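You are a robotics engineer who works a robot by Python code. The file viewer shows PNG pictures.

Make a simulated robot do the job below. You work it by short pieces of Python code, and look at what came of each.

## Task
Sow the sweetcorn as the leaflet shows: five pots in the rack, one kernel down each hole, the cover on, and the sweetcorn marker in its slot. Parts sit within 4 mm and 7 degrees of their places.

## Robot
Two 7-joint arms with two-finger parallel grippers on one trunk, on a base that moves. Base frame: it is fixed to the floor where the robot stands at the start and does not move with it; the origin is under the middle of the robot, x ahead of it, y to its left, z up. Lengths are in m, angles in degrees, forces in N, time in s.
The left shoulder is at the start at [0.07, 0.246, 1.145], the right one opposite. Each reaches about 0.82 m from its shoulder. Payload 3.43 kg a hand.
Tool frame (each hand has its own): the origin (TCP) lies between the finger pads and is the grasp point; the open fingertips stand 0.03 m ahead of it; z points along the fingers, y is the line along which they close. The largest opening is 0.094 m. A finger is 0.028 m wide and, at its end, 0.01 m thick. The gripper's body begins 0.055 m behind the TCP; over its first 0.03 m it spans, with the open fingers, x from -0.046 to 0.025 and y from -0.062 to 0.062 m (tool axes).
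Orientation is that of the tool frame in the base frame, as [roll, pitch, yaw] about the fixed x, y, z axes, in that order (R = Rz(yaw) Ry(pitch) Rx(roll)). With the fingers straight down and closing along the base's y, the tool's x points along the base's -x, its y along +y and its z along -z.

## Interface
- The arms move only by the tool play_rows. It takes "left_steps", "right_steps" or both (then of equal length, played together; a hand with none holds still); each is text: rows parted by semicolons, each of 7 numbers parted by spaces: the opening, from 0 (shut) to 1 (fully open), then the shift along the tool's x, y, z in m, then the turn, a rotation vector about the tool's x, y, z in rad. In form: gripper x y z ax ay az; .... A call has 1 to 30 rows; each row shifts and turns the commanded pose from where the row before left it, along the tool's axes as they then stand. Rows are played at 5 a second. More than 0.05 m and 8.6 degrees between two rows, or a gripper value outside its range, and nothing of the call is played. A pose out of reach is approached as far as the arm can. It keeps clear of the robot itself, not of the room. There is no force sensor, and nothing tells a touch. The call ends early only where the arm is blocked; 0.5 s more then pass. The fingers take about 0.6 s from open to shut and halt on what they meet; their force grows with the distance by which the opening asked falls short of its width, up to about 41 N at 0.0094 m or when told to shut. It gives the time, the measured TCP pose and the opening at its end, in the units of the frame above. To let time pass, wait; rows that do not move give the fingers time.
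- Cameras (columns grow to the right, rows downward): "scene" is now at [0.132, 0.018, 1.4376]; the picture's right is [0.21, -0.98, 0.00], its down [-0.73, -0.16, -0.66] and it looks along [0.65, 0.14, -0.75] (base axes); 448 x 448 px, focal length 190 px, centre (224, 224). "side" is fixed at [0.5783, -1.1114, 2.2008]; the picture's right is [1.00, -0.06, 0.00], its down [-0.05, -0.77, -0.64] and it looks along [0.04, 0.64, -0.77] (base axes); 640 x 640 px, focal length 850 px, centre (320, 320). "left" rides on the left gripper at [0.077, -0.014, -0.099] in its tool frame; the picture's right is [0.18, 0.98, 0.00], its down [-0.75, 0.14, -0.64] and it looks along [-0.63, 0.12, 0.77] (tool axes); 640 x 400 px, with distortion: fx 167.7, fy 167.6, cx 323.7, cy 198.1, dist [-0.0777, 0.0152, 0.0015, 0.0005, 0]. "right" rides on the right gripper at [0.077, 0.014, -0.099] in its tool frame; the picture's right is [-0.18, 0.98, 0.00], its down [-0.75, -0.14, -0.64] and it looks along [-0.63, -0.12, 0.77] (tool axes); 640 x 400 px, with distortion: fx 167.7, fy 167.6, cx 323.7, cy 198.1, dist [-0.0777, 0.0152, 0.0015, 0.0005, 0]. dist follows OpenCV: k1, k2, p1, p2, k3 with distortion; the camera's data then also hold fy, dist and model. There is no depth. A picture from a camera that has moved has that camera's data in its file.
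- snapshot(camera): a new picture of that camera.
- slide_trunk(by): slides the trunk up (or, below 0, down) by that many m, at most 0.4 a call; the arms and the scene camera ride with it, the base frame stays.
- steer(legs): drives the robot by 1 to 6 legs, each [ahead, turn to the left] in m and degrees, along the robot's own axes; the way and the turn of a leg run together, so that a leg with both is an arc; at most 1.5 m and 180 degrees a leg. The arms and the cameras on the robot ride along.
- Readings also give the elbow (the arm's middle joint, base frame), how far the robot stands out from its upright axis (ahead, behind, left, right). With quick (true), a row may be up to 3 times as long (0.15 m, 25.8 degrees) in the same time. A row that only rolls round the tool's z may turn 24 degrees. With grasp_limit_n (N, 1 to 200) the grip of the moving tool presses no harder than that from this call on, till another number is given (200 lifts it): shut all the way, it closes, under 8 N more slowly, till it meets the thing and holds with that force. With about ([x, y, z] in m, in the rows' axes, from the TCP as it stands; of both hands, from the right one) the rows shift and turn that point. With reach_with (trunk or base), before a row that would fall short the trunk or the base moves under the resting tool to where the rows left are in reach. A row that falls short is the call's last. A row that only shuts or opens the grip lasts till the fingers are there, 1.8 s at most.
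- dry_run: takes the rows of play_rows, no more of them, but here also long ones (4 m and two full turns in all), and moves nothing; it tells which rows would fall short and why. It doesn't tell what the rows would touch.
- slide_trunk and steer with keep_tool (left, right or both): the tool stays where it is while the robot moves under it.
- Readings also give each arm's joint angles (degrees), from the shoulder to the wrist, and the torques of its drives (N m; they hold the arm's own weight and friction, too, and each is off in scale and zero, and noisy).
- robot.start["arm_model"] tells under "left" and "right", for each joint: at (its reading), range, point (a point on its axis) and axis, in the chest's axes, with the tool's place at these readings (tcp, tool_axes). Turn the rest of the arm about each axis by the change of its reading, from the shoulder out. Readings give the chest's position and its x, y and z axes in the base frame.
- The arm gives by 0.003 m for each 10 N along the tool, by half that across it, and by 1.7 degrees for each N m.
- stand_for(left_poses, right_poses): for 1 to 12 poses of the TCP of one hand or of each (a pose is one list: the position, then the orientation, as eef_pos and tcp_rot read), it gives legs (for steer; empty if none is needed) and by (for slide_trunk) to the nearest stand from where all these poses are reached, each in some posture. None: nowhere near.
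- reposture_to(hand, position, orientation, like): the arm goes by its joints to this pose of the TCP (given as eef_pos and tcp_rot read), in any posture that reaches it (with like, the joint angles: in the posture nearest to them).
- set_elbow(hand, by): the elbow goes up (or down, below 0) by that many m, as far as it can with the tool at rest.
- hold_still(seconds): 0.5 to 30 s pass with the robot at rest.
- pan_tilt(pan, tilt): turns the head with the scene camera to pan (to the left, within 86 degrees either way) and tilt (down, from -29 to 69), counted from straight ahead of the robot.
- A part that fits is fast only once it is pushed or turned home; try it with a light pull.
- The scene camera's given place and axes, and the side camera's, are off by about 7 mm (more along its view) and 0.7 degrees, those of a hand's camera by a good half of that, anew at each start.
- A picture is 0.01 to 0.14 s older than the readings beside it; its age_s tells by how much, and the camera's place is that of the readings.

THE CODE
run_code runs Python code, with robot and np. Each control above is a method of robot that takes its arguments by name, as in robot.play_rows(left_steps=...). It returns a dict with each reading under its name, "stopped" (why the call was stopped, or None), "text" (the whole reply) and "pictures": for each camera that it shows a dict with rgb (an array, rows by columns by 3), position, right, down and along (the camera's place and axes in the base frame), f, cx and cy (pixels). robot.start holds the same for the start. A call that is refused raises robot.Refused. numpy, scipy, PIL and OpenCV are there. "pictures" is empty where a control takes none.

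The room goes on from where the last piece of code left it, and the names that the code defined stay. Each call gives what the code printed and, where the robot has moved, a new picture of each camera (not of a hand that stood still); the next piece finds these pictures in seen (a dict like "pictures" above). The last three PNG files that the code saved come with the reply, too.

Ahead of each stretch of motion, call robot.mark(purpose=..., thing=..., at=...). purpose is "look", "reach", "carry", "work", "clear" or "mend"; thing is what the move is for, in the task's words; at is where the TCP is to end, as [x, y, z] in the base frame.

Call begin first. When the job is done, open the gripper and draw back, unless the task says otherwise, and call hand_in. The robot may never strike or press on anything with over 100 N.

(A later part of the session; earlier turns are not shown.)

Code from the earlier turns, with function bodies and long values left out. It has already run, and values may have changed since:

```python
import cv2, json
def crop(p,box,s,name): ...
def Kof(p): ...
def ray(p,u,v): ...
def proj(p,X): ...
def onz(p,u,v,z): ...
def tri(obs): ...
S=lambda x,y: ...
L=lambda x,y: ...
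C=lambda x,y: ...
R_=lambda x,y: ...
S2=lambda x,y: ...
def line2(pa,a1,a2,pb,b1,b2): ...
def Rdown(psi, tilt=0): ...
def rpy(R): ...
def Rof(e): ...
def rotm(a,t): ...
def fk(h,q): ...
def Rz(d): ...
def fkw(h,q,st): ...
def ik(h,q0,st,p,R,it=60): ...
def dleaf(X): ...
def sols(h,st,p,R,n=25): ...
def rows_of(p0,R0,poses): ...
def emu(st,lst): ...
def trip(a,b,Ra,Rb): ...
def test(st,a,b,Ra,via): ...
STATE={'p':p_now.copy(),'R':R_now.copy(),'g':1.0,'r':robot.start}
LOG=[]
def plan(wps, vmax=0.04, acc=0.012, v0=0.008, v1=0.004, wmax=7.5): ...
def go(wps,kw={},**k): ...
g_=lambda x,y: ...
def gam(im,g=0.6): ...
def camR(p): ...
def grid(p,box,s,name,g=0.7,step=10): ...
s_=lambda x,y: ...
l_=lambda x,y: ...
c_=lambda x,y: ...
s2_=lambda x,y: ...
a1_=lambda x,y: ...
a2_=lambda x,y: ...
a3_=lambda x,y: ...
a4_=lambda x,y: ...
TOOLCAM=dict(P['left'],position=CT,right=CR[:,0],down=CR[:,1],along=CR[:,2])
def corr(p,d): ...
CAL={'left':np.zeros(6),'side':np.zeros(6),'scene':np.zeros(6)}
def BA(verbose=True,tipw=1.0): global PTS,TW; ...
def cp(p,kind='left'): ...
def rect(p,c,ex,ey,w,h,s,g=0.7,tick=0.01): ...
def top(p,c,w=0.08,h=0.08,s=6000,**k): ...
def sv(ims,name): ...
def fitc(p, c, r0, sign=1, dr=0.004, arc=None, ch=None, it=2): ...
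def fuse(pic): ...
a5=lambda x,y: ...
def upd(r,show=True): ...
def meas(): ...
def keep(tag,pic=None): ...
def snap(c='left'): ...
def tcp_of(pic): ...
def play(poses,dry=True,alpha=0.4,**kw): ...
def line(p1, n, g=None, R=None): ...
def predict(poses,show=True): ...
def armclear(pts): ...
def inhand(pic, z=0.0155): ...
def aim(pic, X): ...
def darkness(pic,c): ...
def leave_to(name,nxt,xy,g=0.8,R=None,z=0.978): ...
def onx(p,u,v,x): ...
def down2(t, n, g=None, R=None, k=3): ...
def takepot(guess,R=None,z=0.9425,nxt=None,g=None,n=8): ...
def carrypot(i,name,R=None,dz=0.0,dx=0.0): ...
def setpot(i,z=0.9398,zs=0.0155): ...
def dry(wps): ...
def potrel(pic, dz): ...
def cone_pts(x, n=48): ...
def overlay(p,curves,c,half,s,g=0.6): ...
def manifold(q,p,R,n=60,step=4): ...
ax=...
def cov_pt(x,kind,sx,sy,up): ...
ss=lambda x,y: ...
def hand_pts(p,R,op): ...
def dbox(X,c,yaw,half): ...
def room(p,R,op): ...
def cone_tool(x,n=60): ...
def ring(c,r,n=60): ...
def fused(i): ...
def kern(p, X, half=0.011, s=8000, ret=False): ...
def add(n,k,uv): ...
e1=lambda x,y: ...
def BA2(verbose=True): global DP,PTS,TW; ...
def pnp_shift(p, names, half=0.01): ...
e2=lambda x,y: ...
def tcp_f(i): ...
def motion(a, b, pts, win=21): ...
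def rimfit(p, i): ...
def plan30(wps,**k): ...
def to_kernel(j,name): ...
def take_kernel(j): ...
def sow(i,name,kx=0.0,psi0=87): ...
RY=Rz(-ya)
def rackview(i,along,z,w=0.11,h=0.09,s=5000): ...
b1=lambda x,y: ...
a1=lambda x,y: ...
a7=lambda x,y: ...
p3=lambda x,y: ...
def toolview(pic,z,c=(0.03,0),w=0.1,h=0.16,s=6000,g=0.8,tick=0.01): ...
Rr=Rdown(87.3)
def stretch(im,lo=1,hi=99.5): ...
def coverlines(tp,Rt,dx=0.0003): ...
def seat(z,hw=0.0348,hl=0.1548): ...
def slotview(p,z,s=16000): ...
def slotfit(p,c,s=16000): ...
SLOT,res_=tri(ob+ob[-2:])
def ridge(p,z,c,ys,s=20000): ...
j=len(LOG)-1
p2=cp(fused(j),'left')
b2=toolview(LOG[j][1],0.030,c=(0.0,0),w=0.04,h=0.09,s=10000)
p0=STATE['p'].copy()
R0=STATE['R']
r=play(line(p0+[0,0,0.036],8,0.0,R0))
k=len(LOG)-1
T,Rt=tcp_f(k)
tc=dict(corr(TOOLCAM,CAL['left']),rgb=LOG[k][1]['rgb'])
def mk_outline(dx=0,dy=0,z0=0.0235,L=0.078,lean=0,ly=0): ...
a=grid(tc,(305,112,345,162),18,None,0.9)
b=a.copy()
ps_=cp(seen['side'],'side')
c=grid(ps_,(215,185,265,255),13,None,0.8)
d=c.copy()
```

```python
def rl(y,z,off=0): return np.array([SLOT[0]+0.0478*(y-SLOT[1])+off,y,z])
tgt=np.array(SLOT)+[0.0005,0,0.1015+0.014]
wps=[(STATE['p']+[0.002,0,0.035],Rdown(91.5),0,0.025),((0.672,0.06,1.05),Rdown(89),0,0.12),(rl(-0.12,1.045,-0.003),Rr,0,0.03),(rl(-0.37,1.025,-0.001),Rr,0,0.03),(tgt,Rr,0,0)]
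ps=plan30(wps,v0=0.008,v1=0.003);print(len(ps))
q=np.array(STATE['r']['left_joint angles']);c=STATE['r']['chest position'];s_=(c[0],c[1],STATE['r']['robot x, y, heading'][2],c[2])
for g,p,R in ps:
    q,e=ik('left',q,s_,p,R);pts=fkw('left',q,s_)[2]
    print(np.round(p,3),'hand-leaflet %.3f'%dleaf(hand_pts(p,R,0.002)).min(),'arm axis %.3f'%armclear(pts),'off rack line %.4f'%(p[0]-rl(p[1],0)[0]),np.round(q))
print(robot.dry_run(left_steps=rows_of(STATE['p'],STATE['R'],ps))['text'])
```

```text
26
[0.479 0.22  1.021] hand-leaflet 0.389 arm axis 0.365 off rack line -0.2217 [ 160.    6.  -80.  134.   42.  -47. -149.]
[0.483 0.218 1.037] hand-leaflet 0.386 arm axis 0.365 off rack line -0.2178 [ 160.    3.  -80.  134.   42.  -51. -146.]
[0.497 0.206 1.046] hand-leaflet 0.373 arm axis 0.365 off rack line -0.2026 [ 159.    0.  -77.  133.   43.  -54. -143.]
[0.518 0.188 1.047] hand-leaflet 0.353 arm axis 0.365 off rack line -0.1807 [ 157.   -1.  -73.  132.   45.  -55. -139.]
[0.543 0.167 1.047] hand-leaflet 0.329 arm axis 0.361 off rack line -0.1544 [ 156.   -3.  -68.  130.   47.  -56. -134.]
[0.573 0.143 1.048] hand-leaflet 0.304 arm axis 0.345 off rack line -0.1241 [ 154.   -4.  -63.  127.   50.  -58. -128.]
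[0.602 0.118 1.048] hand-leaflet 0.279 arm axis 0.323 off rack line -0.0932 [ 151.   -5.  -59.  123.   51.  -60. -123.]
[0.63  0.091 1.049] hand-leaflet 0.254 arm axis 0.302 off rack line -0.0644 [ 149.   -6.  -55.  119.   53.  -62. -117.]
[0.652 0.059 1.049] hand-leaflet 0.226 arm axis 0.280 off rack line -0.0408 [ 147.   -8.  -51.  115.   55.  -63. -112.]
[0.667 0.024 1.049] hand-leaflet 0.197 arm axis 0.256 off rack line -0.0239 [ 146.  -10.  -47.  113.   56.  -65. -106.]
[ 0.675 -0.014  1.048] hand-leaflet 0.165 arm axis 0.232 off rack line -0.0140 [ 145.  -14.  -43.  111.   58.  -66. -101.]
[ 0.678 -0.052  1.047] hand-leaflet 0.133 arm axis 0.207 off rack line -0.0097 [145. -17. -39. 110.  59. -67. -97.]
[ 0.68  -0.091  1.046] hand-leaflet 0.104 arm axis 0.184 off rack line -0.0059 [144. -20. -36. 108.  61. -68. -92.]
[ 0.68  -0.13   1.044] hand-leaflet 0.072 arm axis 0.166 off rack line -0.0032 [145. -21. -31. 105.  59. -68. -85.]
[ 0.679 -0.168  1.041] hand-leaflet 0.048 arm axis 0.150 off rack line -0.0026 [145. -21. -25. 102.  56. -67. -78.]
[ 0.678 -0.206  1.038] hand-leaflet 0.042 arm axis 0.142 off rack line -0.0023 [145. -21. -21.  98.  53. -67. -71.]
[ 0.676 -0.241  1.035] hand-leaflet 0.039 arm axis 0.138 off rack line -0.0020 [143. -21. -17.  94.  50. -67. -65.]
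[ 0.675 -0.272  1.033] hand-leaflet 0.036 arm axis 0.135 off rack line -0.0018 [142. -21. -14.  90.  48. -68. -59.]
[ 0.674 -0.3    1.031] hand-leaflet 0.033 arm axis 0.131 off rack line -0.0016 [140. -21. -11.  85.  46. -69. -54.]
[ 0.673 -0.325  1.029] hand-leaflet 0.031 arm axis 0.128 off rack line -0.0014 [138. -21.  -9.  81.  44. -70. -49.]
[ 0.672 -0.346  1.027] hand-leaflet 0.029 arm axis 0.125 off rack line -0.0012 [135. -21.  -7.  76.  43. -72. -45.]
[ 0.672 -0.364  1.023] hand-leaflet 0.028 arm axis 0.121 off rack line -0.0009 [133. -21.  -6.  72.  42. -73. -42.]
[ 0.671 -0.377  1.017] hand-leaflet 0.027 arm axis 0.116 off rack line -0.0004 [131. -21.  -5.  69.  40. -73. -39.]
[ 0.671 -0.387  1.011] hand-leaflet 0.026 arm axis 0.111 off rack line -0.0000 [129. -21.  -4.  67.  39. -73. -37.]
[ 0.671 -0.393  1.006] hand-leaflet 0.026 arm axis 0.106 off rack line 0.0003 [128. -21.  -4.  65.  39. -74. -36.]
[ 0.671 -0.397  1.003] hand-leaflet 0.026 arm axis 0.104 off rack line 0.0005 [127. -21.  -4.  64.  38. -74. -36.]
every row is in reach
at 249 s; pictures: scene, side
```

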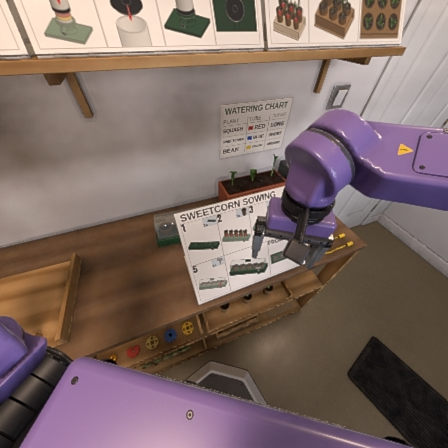

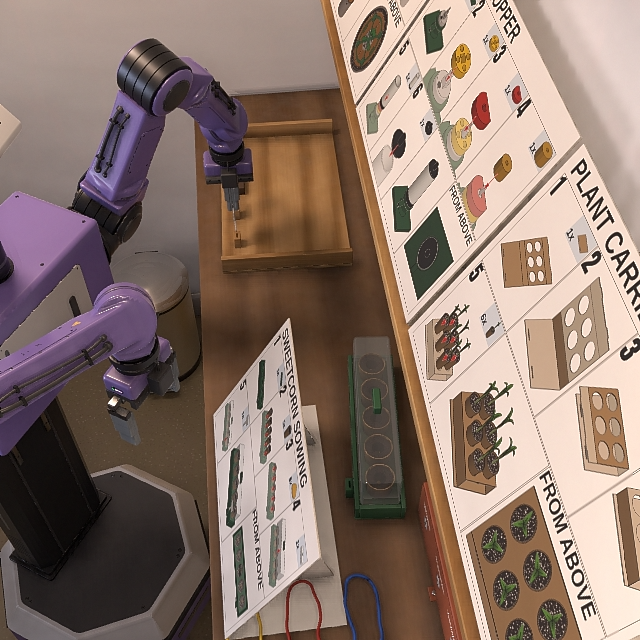

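```python
robot.mark(purpose='carry',thing='sweetcorn marker',at=[0.6709,-0.3969,0.967])
r=play(ps)
```

```text
t 255.2 stopped None tcp [0.6737, -0.3957, 1.0014] [-179.8, -0.2, 87.4] open 0.0009 
  q [126.4, -13.2, 6.6, 64.0, 22.9, -72.4, -29.0] elbow [0.4526, -0.1833, 1.3297] chest [0.0916, -0.1781, 1.1831]
  rows 26 err mm [ 2.3  1.2 -1.6] deg [0.21 0.19 0.1 ]
at 255 s; pictures: scene, left, side
```

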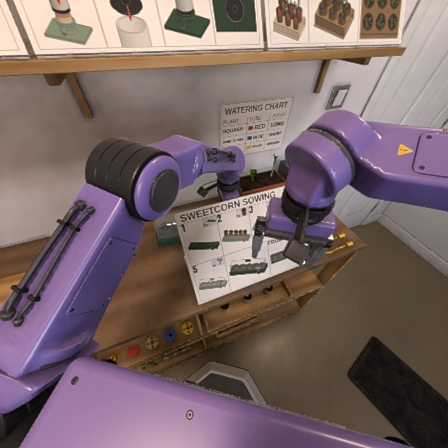

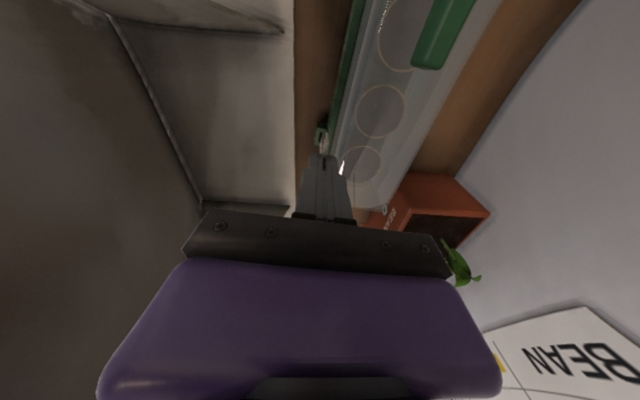

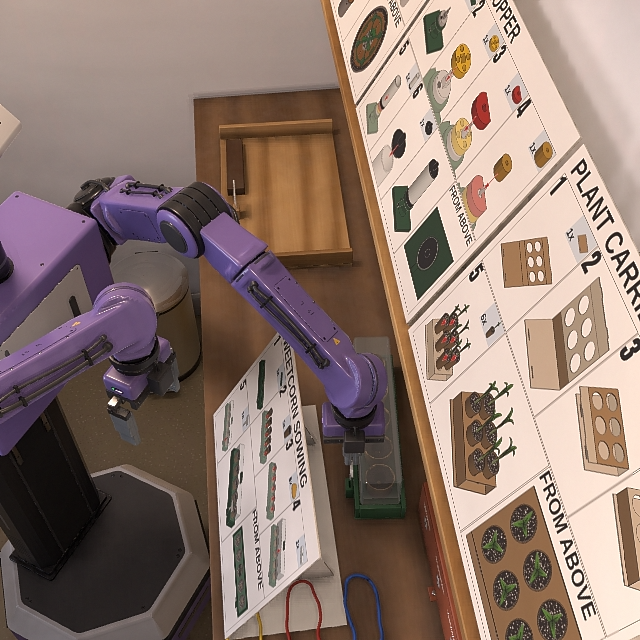

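```python
keep('mk_over');m=len(LOG)-1
SIDE1=seen['side']
T,Rt=tcp_f(m);print(T,STATE['p'],Rt)
pm=cp(fused(m),'left')
tc=dict(corr(TOOLCAM,CAL['left']),rgb=LOG[m][1]['rgb'])
a=grid(tc,(305,112,345,162),18,None,0.6)
b=a.copy()
def slot_outline(c,w=0.003,l=0.013):
    P=[(-w/2,-l/2),(w/2,-l/2),(w/2,l/2),(-w/2,l/2),(-w/2,-l/2)];X=[]
    for a_,b_ in zip(P[:-1],P[1:]):
        for t in np.linspace(0,1,8):
            u=np.array(a_)*(1-t)+np.array(b_)*t;X.append(np.array(c)+RY[:,0]*u[0]+RY[:,1]*u[1])
    return np.array(X)
for q in (proj(tc,mk_outline(dy=-0.0008))-(305,112))*18: cv2.circle(b,(int(q[0]),int(q[1])),2,(0,255,255),-1)
for q in (proj(pm,slot_outline(SLOT))-(305,112))*18: cv2.circle(b,(int(q[0]),int(q[1])),2,(255,0,0),-1)
sv([a,b],'a.png')
ps_=cp(seen['side'],'side')
c=grid(ps_,(330,445,375,510),14,None,0.6);d=c.copy()
for q in (proj(ps_,mk_outline(dy=-0.0008)@Rt.T+T)-(330,445))*14: cv2.circle(d,(int(q[0]),int(q[1])),2,(0,255,255),-1)
for q in (proj(ps_,slot_outline(SLOT))-(330,445))*14: cv2.circle(d,(int(q[0]),int(q[1])),2,(255,0,0),-1)
sv([c,d],'b.png')
print('pred q clearance',armclear(fkw('left',np.array(STATE['r']['left_joint angles']),s_)[2]))
```

```text
[ 0.6733 -0.3953  1.0016] [ 0.6723 -0.3964  1.0024] [[ 0.0444  0.999  -0.0033]
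 [ 0.999  -0.0443  0.0037]
 [ 0.0036 -0.0034 -1.    ]]
pred q clearance 0.10663770646708956
at 255 s; pictures: a.png, b.png
```

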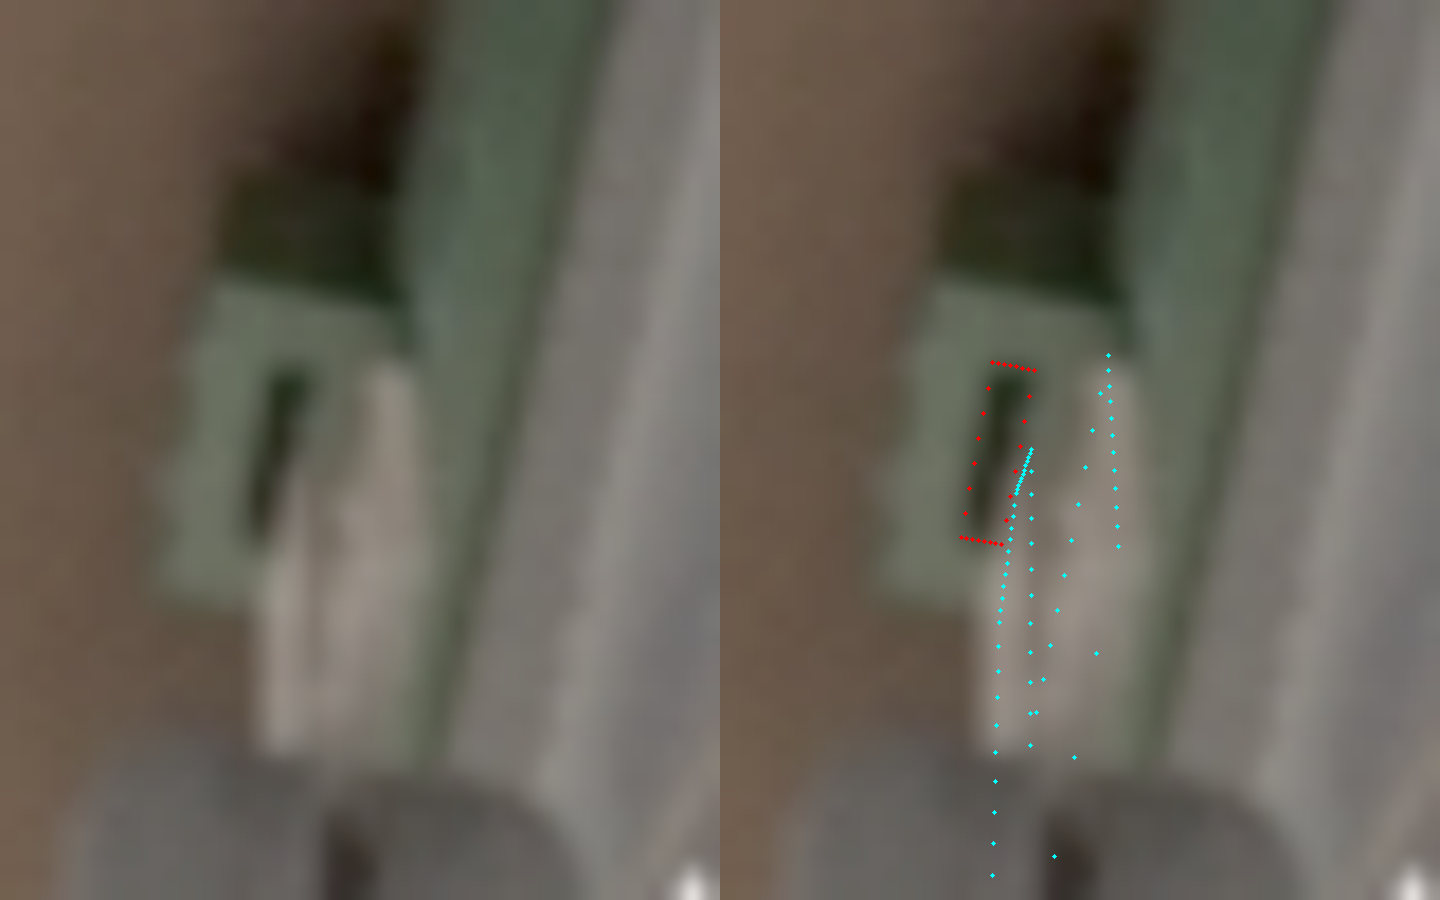

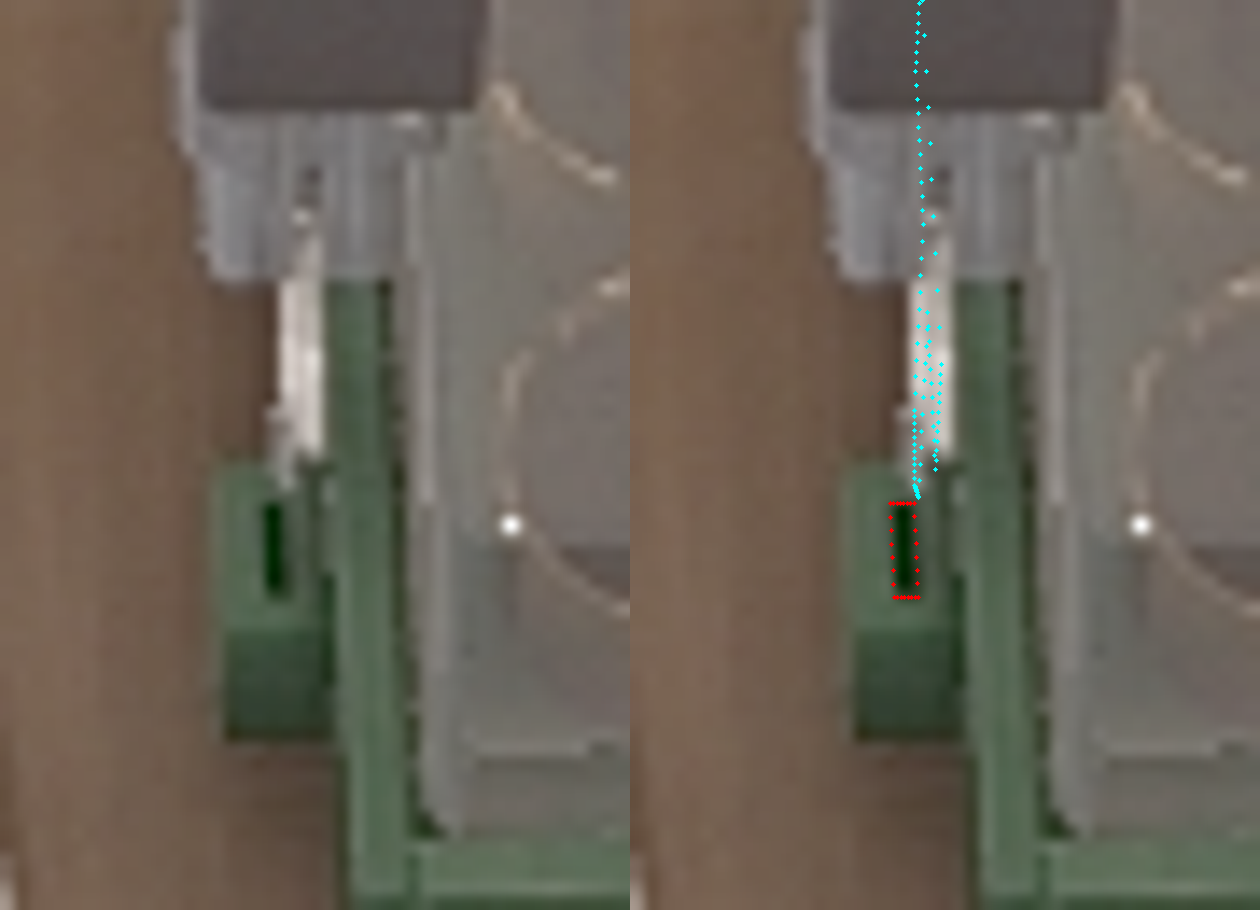

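```python
TIP=np.array([0,-0.0008,0.1015])
tip=T+Rt@TIP;d=np.array(SLOT)+[-0.0001,0,0.003]-tip;print(tip,d)
r=play(down2(STATE['p']+d,4,0.0,None,3),alpha=0)
keep('mk_near');m=len(LOG)-1
def show(m,side):
    T,Rt=tcp_f(m);print('tcp',T,'tip',T+Rt@TIP,'cmd',STATE['p'])
    pm=cp(fused(m),'left');tc=dict(corr(TOOLCAM,CAL['left']),rgb=LOG[m][1]['rgb'])
    a=grid(tc,(305,118,345,162),18,None,0.6);b=a.copy()
    for q in (proj(tc,mk_outline(dy=-0.0008))-(305,118))*18: cv2.circle(b,(int(q[0]),int(q[1])),2,(0,255,255),-1)
    for q in (proj(pm,slot_outline(SLOT))-(305,118))*18: cv2.circle(b,(int(q[0]),int(q[1])),2,(255,0,0),-1)
    sv([a,b],'a.png')
    ps_=cp(side,'side')
    c=grid(ps_,(335,460,367,503),20,None,0.6);d=c.copy()
    for q in (proj(ps_,mk_outline(dy=-0.0008)@Rt.T+T)-(335,460))*20: cv2.circle(d,(int(q[0]),int(q[1])),2,(0,255,255),-1)
    for q in (proj(ps_,slot_outline(SLOT))-(335,460))*20: cv2.circle(d,(int(q[0]),int(q[1])),2,(255,0,0),-1)
    sv([c,d],'b.png')
LOG.pop();keep('mk_near',snap('left'));SIDE2=snap('side');show(len(LOG)-1,SIDE2)
print(r['left_joint torques'])
```

```text
[ 0.6721 -0.3949  0.9001] [-0.0013 -0.002  -0.0096]
t 256.5 stopped None tcp [0.6724, -0.3984, 0.9917] [-179.8, -0.2, 87.5] open 0.0009 
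  q [125.2, -13.6, 6.5, 63.6, 22.5, -71.3, -29.1] elbow [0.4539, -0.1843, 1.3232] chest [0.0917, -0.1782, 1.1831]
  rows 4 err mm [ 1.4 -0.  -1. ] deg [0.13 0.11 0.16]
tcp [ 0.6715 -0.3976  0.992 ] tip [ 0.6703 -0.3973  0.8905] cmd [ 0.671  -0.3984  0.9927]
[20.13, 2.35, -0.21, -7.26, -0.08, 0.07, 0.04]
at 256 s; pictures: scene, left, side, a.png, b.png
```

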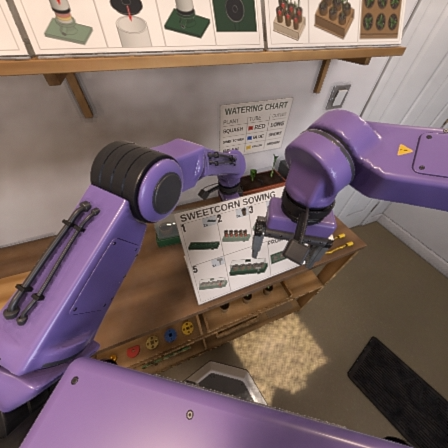

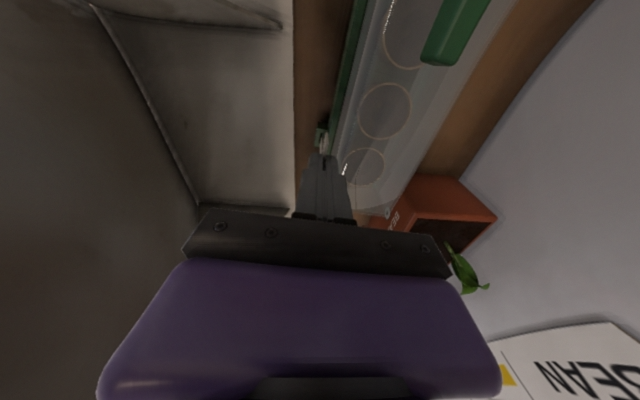

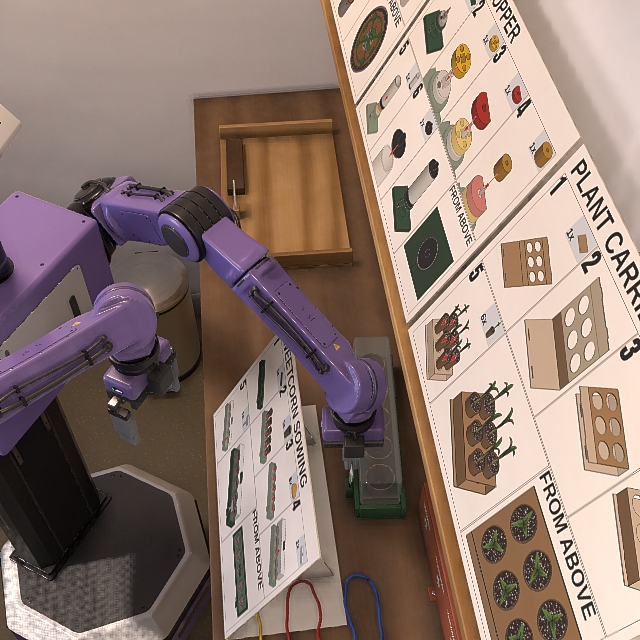

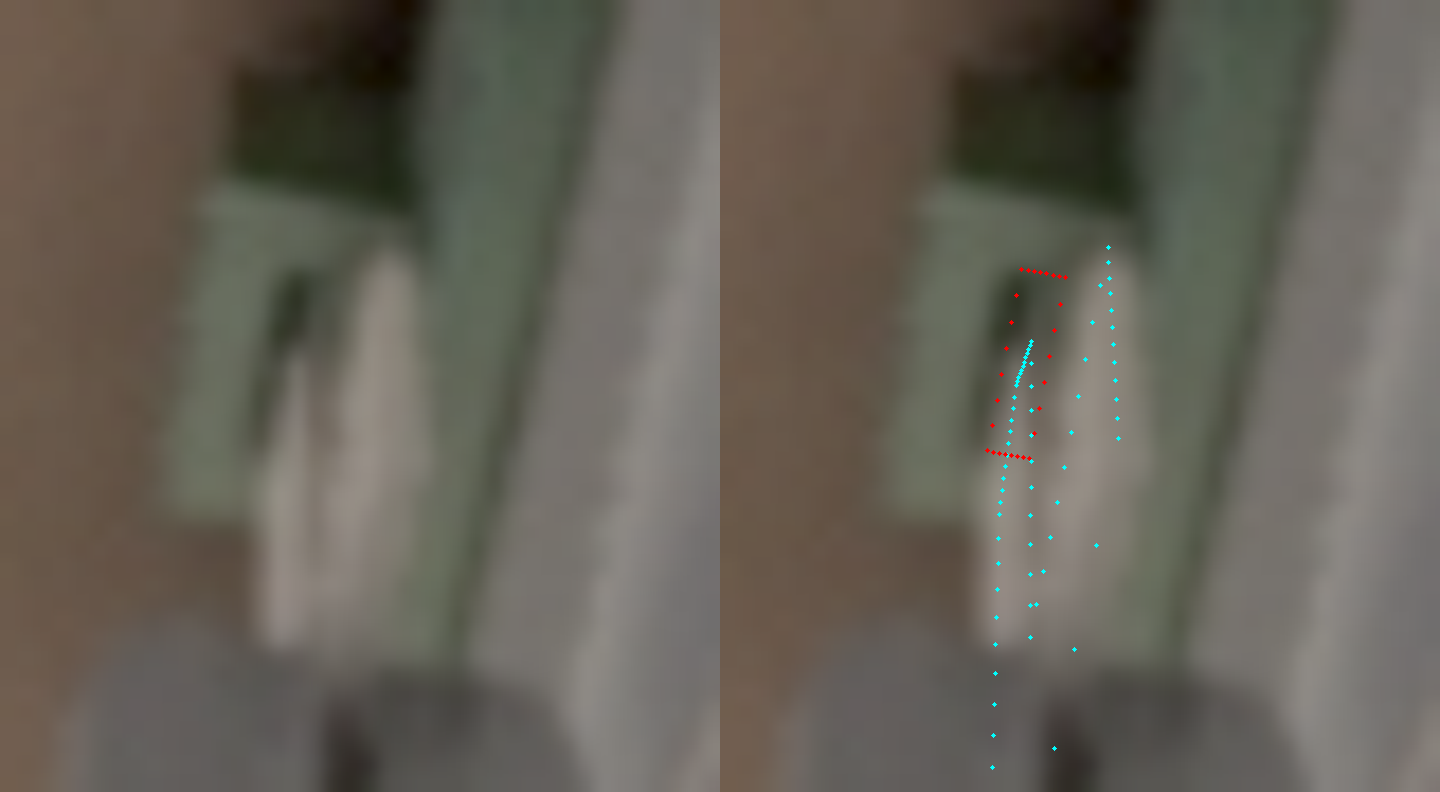

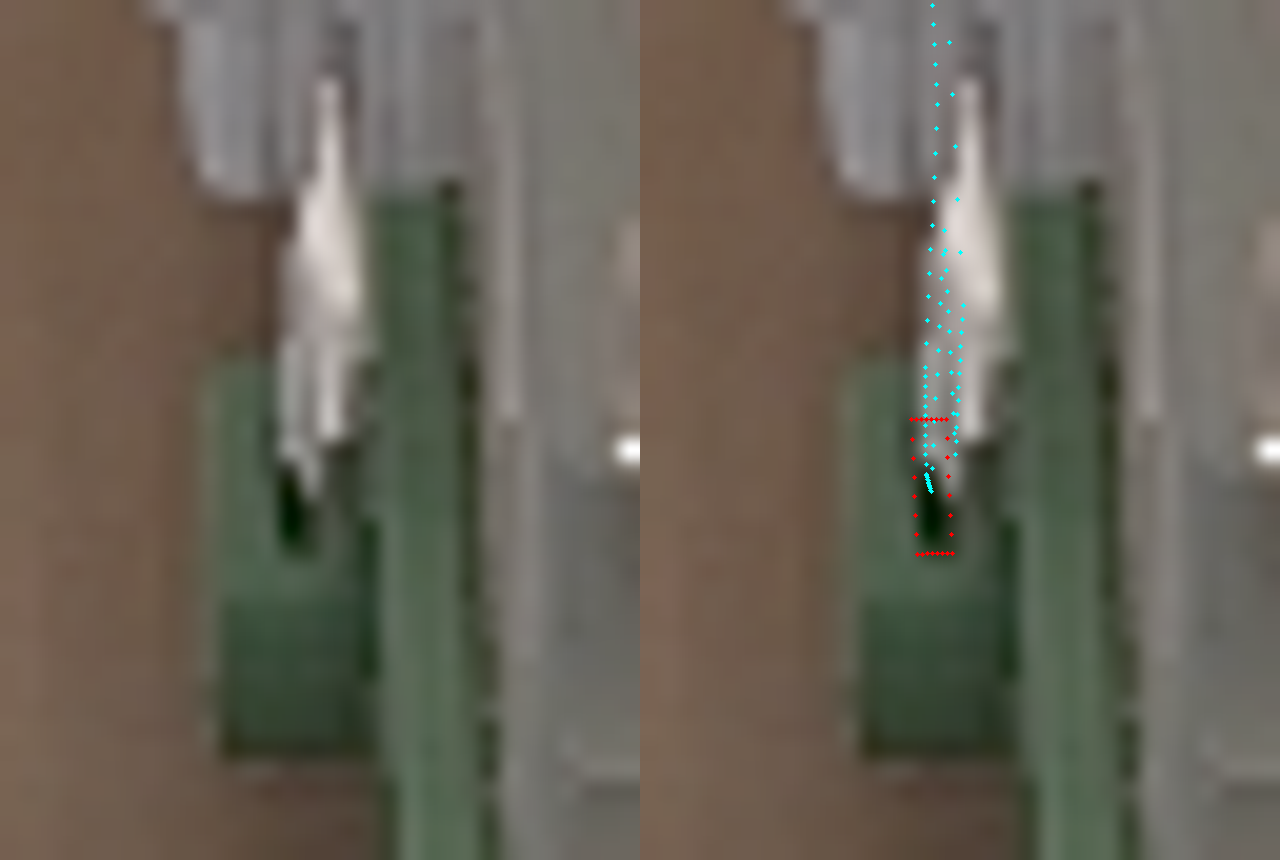

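```python
def avg(cam,n=4):
    P=[snap(cam) for _ in range(n)];return dict(P[0],rgb=np.mean([q['rgb'] for q in P],0).round().astype(np.uint8))
LA=avg('left');SA=avg('side')
m=len(LOG)-1;LOG[m]=(LOG[m][0],dict(LOG[m][1],rgb=LA['rgb']),LOG[m][2])
ims=[]
import matplotlib; matplotlib.use('Agg'); import matplotlib.pyplot as plt
fig,ax=plt.subplots(2,1,figsize=(12,10))
for ii in (m-1,m):
    pm=cp(fused(ii),'left')
    im=rect(pm,SLOT,RY[:,0],-RY[:,1],0.024,0.036,25000,g=0.6,tick=0.002);ims.append(im)
    raw=rect(pm,SLOT,RY[:,0],-RY[:,1],0.024,0.036,25000,g=1,tick=0).astype(float)
    xs=(np.arange(raw.shape[1])+.5)/25-12
    ax[0].plot(xs,raw[int((18-5.5)*25):int((18-2.5)*25),:,1].mean(0),label=LOG[ii][0])
    ax[1].plot(xs,(raw[...,1]-raw[...,0])[int((18-9)*25):int((18+9)*25)].mean(0),label=LOG[ii][0])
for a_ in ax:a_.legend();a_.grid();a_.set_xticks(np.arange(-12,13))
plt.savefig('b.png');sv(ims,'a.png')
```

```text
Traceback (most recent call last):
  File "code111", line 6, in <module>
    import matplotlib; matplotlib.use('Agg'); import matplotlib.pyplot as plt
    ^^^^^^^^^^^^^^^^^
ModuleNotFoundError: No module named 'matplotlib'
at 256 s; pictures: none, as the robot has not moved
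```

```python
ims=[];prof=[]
for ii in (m-1,m):
    pm=cp(fused(ii),'left')
    im=rect(pm,SLOT,RY[:,0],-RY[:,1],0.024,0.036,25000,g=0.6,tick=0.002);ims.append(im)
    raw=rect(pm,SLOT,RY[:,0],-RY[:,1],0.024,0.036,25000,g=1,tick=0).astype(float)
    xs=(np.arange(raw.shape[1])+.5)/25-12
    g1=raw[int((18-5.5)*25):int((18-2.5)*25),:,1].mean(0);g2=(raw[...,1]-raw[...,0])[int((18-9)*25):int((18+9)*25)].mean(0);g3=raw[int((18-9)*25):int((18+9)*25),:,1].mean(0)
    prof.append((g1,g2,g3))
X=np.arange(-10,5,0.5)
for x in X: print('%5.1f'%x,*['%6.1f'%np.interp(x,xs,pr[k]) for k in range(3) for pr in prof])
sv(ims,'a.png')
ps_=cp(SA,'side');print(proj(ps_,SLOT))
np.set_printoptions(linewidth=200)
print(SA['rgb'][474:490,344:356,1]);print(SIDE1['rgb'][474:490,344:356,1])
```

```text
-10.0   38.4   37.1  -11.8   -8.8   38.5   38.5
 -9.5   38.4   39.3  -10.8   -7.0   38.5   40.1
 -9.0   38.0   42.5   -9.6   -4.7   38.9   42.9
 -8.5   38.9   47.1   -7.9   -2.3   40.0   46.6
 -8.0   41.6   51.6   -5.8    0.1   42.2   50.8
 -7.5   44.7   56.1   -3.5    1.9   45.3   54.7
 -7.0   49.9   59.3   -1.1    3.3   49.4   57.9
 -6.5   55.5   60.9    0.9    4.3   54.2   60.0
 -6.0   60.2   61.8    2.8    4.6   59.1   60.7
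 -5.5   64.0   61.8    4.1    4.7   62.8   60.9
 -5.0   64.8   60.3    4.8    4.6   64.9   60.3
 -4.5   64.8   58.5    5.4    4.3   65.4   58.3
 -4.0   65.4   54.9    5.5    3.8   65.1   54.8
 -3.5   64.6   47.2    5.5    3.3   64.2   49.4
 -3.0   60.3   38.4    5.4    2.7   61.5   43.3
 -2.5   55.1   28.8    5.0    2.0   57.0   38.6
 -2.0   46.9   21.7    4.7    1.1   50.4   37.4
 -1.5   34.8   19.2    4.1    0.1   42.2   40.8
 -1.0   23.8   21.7    3.5   -0.7   34.5   47.5
 -0.5   16.2   27.8    2.8   -1.4   29.8   54.1
  0.0   15.1   33.7    1.9   -1.7   30.3   57.3
  0.5   20.0   35.8    1.1   -2.0   35.9   56.2
  1.0   27.9   37.5    0.3   -2.4   44.4   53.3
  1.5   36.4   42.0   -0.4   -2.9   53.1   52.0
  2.0   45.2   47.7   -1.1   -3.7   59.8   54.0
  2.5   51.5   57.8   -1.7   -4.4   62.8   59.8
  3.0   54.4   69.6   -2.3   -5.2   62.2   68.4
  3.5   55.6   79.9   -2.8   -6.0   60.0   77.5
  4.0   53.9   86.8   -3.4   -6.7   58.3   84.3
  4.5   53.7   87.5   -4.0   -7.2   59.0   87.2
[[349.591  484.3284]]
[[ 42  38  36  36  27  70 108 163 175  63  38  43]
 [ 43  37  36  35  27  68 107 133 136  62  38  41]
 [ 42  38  35  32  24  67 109 118  98  66  37  40]
 [ 42  40  32  36  29 103  94 132 104  70  39  38]
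 [ 41  45  46  47  40 103  92 140  70  32  39  41]
 [ 43  52  51  48  42 104  80 142  60  36  44  40]
 [ 43  57  50  49  40 100  75 157  49  46  46  42]
 [ 40  55  49  50  26  87  71 144  54  32  47  43]
 [ 42  53  48  49  33 104  81  32  17  34  49  41]
 [ 42  56  49  51  31  23  95  31  22  38  48  42]
 [ 42  56  48  52  41   6  62  29  24  38  50  43]
 [ 41  53  49  51  44   4  19  35  24  40  55  46]
 [ 41  51  49  51  49   7  20  39  30  19  58  49]
 [ 42  50  50  51  51  25  25  42  32  21  58  50]
 [ 41  49  50  52  49  49  44  42  30  22  57  51]
 [ 41  49  50  51  49  48  46  39  32  26  58  52]]
[[ 43  37  36  34  28  78 118 139 157  52  41  44]
 [ 42  36  35  34  25  51  77 140 159  52  40  42]
 [ 43  35  36  32  27  54  93 123 156  55  42  42]
 [ 45  41  32  35  29  58  94  61  89  53  46  42]
 [ 40  47  47  50  47  69  85  36  31  31  46  45]
 [ 43  52  52  52  48  50  93  49  28  57  49  43]
 [ 41  58  52  57  51  44  47  44  30  66  51  48]
 [ 41  56  52  59  39  10  36  47  27  45  53  48]
 [ 41  56  52  56  43  11  33  44  33  46  55  44]
 [ 42  57  53  56  44  10  29  44  32  48  55  47]
 [ 43  55  53  56  48  12  30  39  32  48  58  48]
 [ 41  54  54  54  48  11  23  42  31  47  63  51]
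 [ 42  51  54  57  55   9  22  42  33  22  66  51]
 [ 42  52  54  57  57  28  29  47  36  24  65  53]
 [ 41  50  56  55  53  54  51  47  35  26  65  54]
 [ 41  47  55  56  55  56  52  45  38  29  63  56]]
at 256 s; pictures: a.png
```

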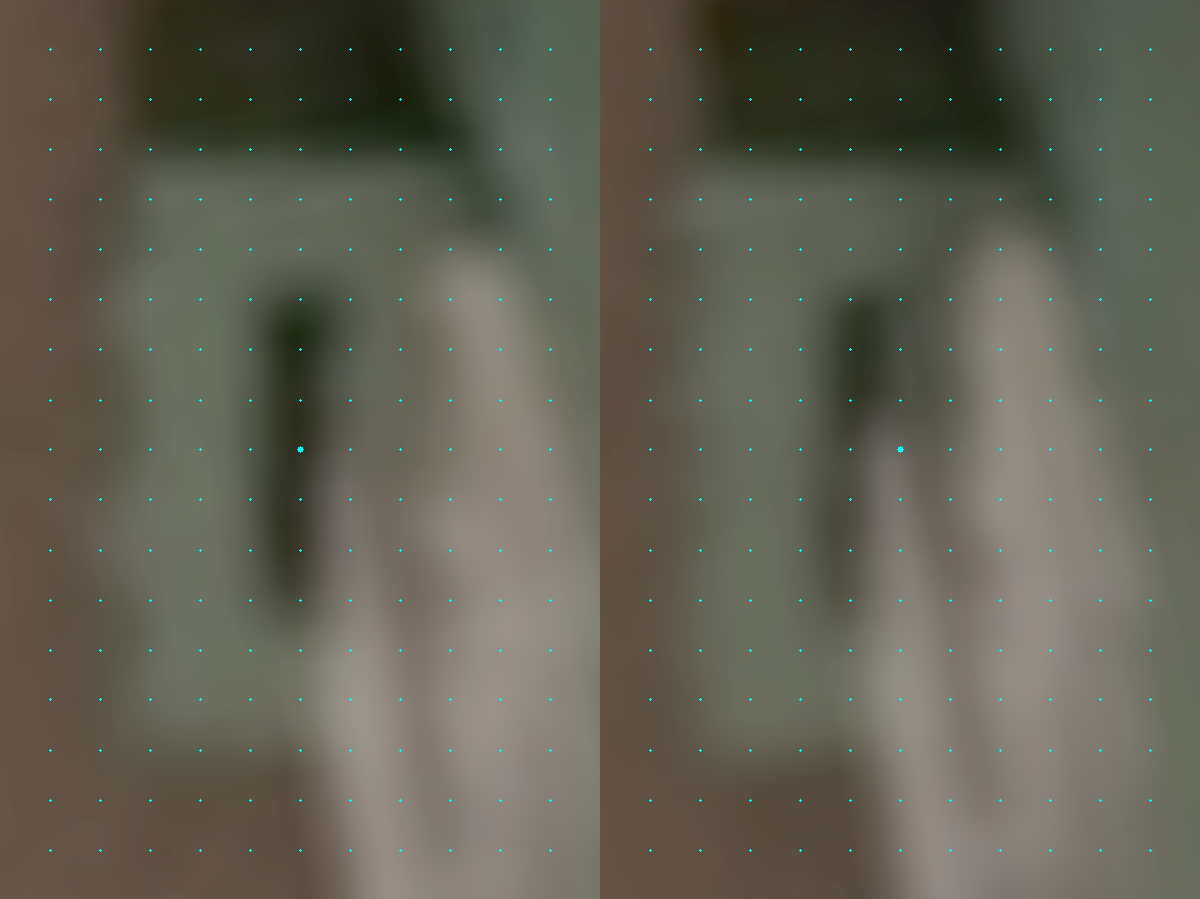

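```python
def lugfit(ii):
    pm=cp(fused(ii),'left');raw=rect(pm,SLOT,RY[:,0],-RY[:,1],0.024,0.036,25000,g=1,tick=0).astype(float)
    xs=(np.arange(raw.shape[1])+.5)/25-12;out=[]
    for pr in [(raw[...,1]-raw[...,0])[int(9*25):int(27*25)].mean(0),raw[int(9*25):int(27*25),:,1].mean(0)]:
        lo=pr[(xs>-12)&(xs<-11)].mean();w=(xs>-11)&(xs<-3.5);hi=pr[w].max();k=np.argmax(pr[w]>(lo+hi)/2);out.append(xs[w][k])
    T,Rt=tcp_f(ii);tip=(T+Rt@TIP-np.array(SLOT))@RY*1000
    return np.round(out,2),np.round(tip,2)
print(lugfit(m-1),lugfit(m))
d=np.array([-0.0011,0,-0.0012])
r=play(down2(STATE['p']+d,2,0.0,None,1),alpha=0)
LA=avg('left');keep('mk_near2',LA);SA2=avg('side');m=len(LOG)-1
print(lugfit(m));show(m,SA2)
print(SA2['rgb'][474:490,344:356,1]);print(r['left_joint torques'])
```

```text
(array([-7.54, -6.66]), array([ 1.11,  2.03, 12.63])) (array([-8.82, -8.18]), array([-0.57, -0.44,  2.97]))
t 257.1 stopped None tcp [0.6714, -0.3987, 0.989] [-179.8, -0.2, 87.4] open 0.0009 
  q [125.2, -13.7, 6.5, 63.8, 22.5, -71.0, -29.1] elbow [0.4517, -0.1871, 1.3181] chest [0.0916, -0.1782, 1.1831]
  rows 2 err mm [ 1.5 -0.3 -2.5] deg [0.13 0.11 0.06]
(array([-8.14, -7.06]), array([-1.14, -1.51,  0.71]))
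tcp [ 0.6708 -0.3986  0.9897] tip [ 0.6697 -0.3983  0.8882] cmd [ 0.6699 -0.3984  0.9915]
[[ 42  40  38  31  53 116 153 134  34  58  46  45]
 [ 42  38  38  31  69 140 139 107  32  60  44  43]
 [ 41  36  38  28  70 146 138  94  24  62  43  42]
 [ 42  40  36  31  76 137 116  75  26  63  46  41]
 [ 41  48  50  40  85 139 122  70  21  33  44  42]
 [ 42  53  50  45 125 137 122  67  20  50  47  40]
 [ 43  60  50  42 122 150 122  48  22  60  49  44]
 [ 40  57  50  45 128 152 101  46  21  38  49  43]
 [ 40  55  48  40  85 154  66  23  23  38  50  42]
 [ 41  57  48  42  86 148  52  26  22  40  50  43]
 [ 42  56  48  46  99 167  34  25  24  38  50  44]
 [ 41  54  48  46  35  32  11  31  30  41  56  48]
 [ 42  52  50  48  45   1  21  35  29  18  58  48]
 [ 43  52  49  52  50  24  26  38  32  18  57  50]
 [ 40  48  50  48  48  47  43  36  28  20  57  51]
 [ 42  48  50  51  49  48  47  36  28  23  58  52]]
[19.19, 1.91, -1.16, -8.09, -0.02, -0.06, 0.11]
at 257 s; pictures: scene, side, a.png, b.png
```

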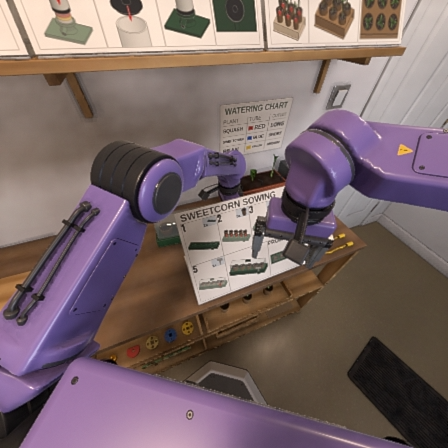

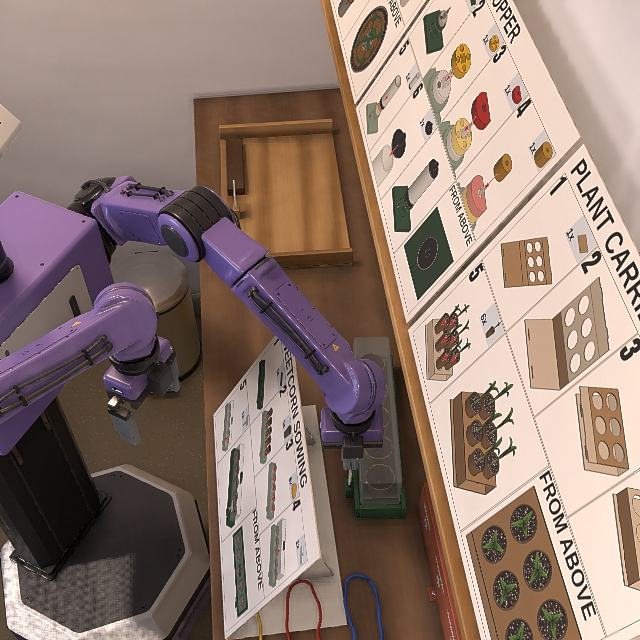

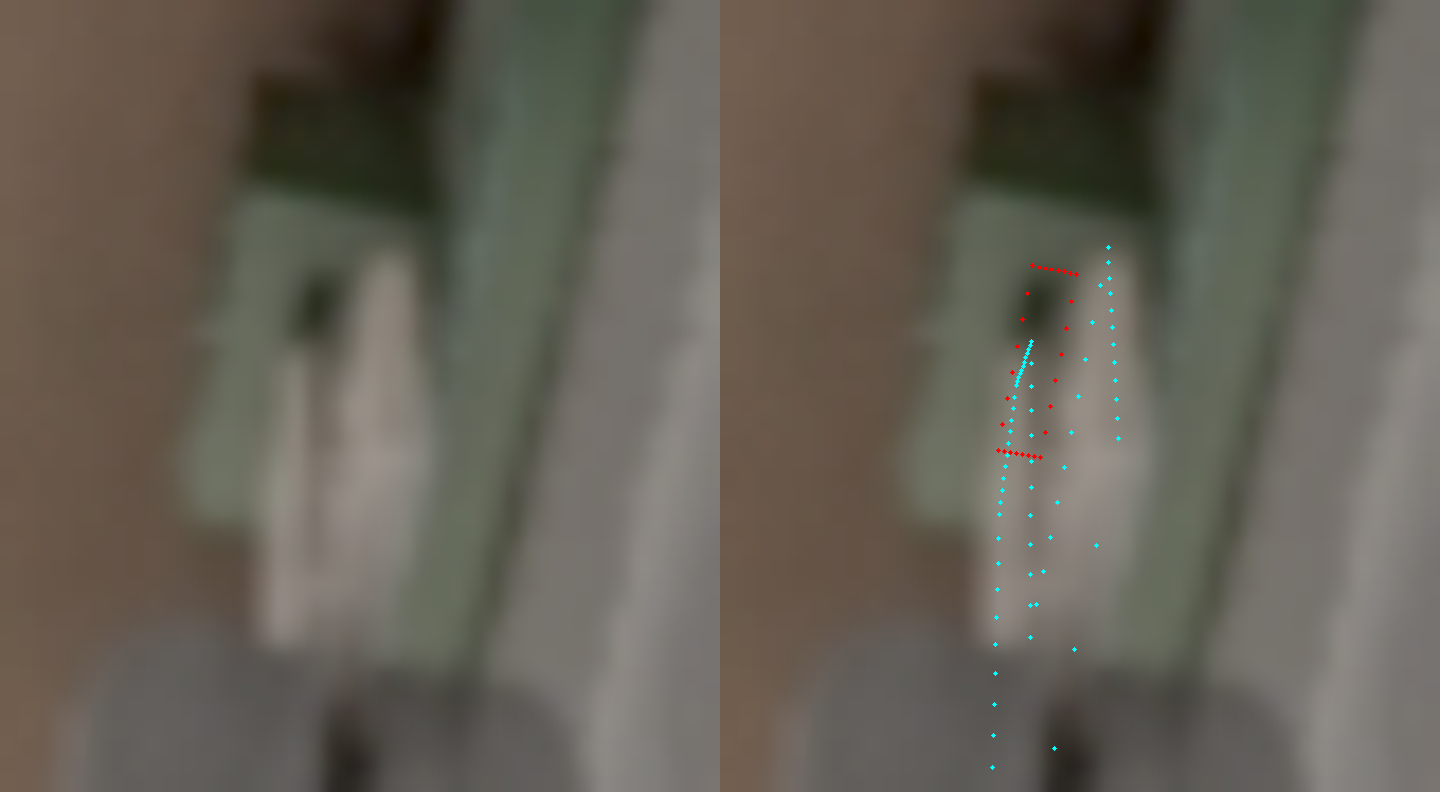

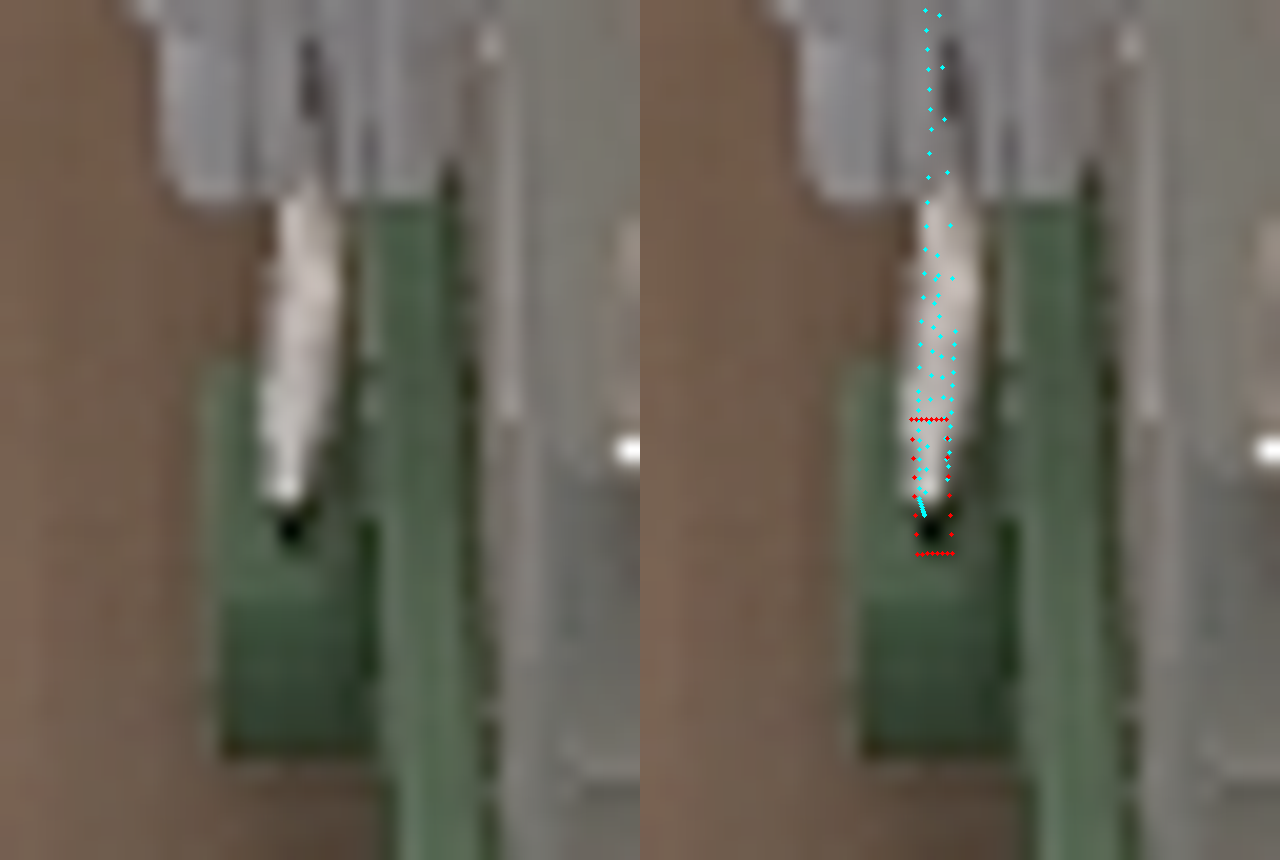

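```python
p0=STATE['p']+[0.0004,0.0008,0];R0=STATE['R']
r=play([(0.0,p0+[0,0,-dz],R0) for dz in (0.0,0.001,0.0025,0.004)],alpha=0)
LA=avg('left');keep('mk_in1',LA);SA3=avg('side');m=len(LOG)-1
print(lugfit(m));show(m,SA3)
print(SA3['rgb'][474:490,344:356,1]);print(r['left_joint torques'])
```

```text
t 258.2 stopped None tcp [0.6709, -0.3965, 0.9864] [-179.8, -0.2, 87.4] open 0.0009 
  q [124.9, -13.6, 6.4, 63.9, 22.3, -70.5, -29.4] elbow [0.452, -0.1878, 1.3176] chest [0.0917, -0.1782, 1.1831]
  rows 4 err mm [ 0.6  1.1 -1.1] deg [0.13 0.11 0.06]
(array([-8.06, -6.94]), array([-0.7 ,  0.64, -2.03]))
tcp [ 0.6713 -0.3966  0.987 ] tip [ 0.6703 -0.3962  0.8855] cmd [ 0.6703 -0.3976  0.9875]
[[ 42  39  39  36  31 125 120 165  37  55  46  46]
 [ 43  39  39  36  30 129 134 178  40  58  43  43]
 [ 41  38  38  35  30 132 133 151  30  60  42  43]
 [ 42  42  38  38  31 132 138 137  30  62  43  40]
 [ 42  48  49  49  41 137 142 141  20  29  42  42]
 [ 42  53  52  50  44 140 132 143  22  44  46  40]
 [ 42  59  52  50  42 146 125 148  24  53  48  42]
 [ 41  56  50  48  35 141 125 154  26  31  50  46]
 [ 40  54  49  48  35 139 134 114  20  35  51  43]
 [ 42  56  49  49  33 122  70  23  13  38  51  46]
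 [ 41  56  49  48  38 138  64  21  19  39  52  48]
 [ 41  53  49  48  35  58  27  24  28  41  56  49]
 [ 42  52  50  48  44   8  36  33  27  17  60  51]
 [ 43  51  50  52  50  22  34  36  30  18  58  53]
 [ 42  49  50  49  48  46  41  36  28  19  58  52]
 [ 41  50  51  51  49  48  47  36  30  23  58  52]]
[18.98, 2.52, -1.06, -7.66, -0.02, 0.06, 0.02]
at 258 s; pictures: scene, left, side, a.png, b.png
```

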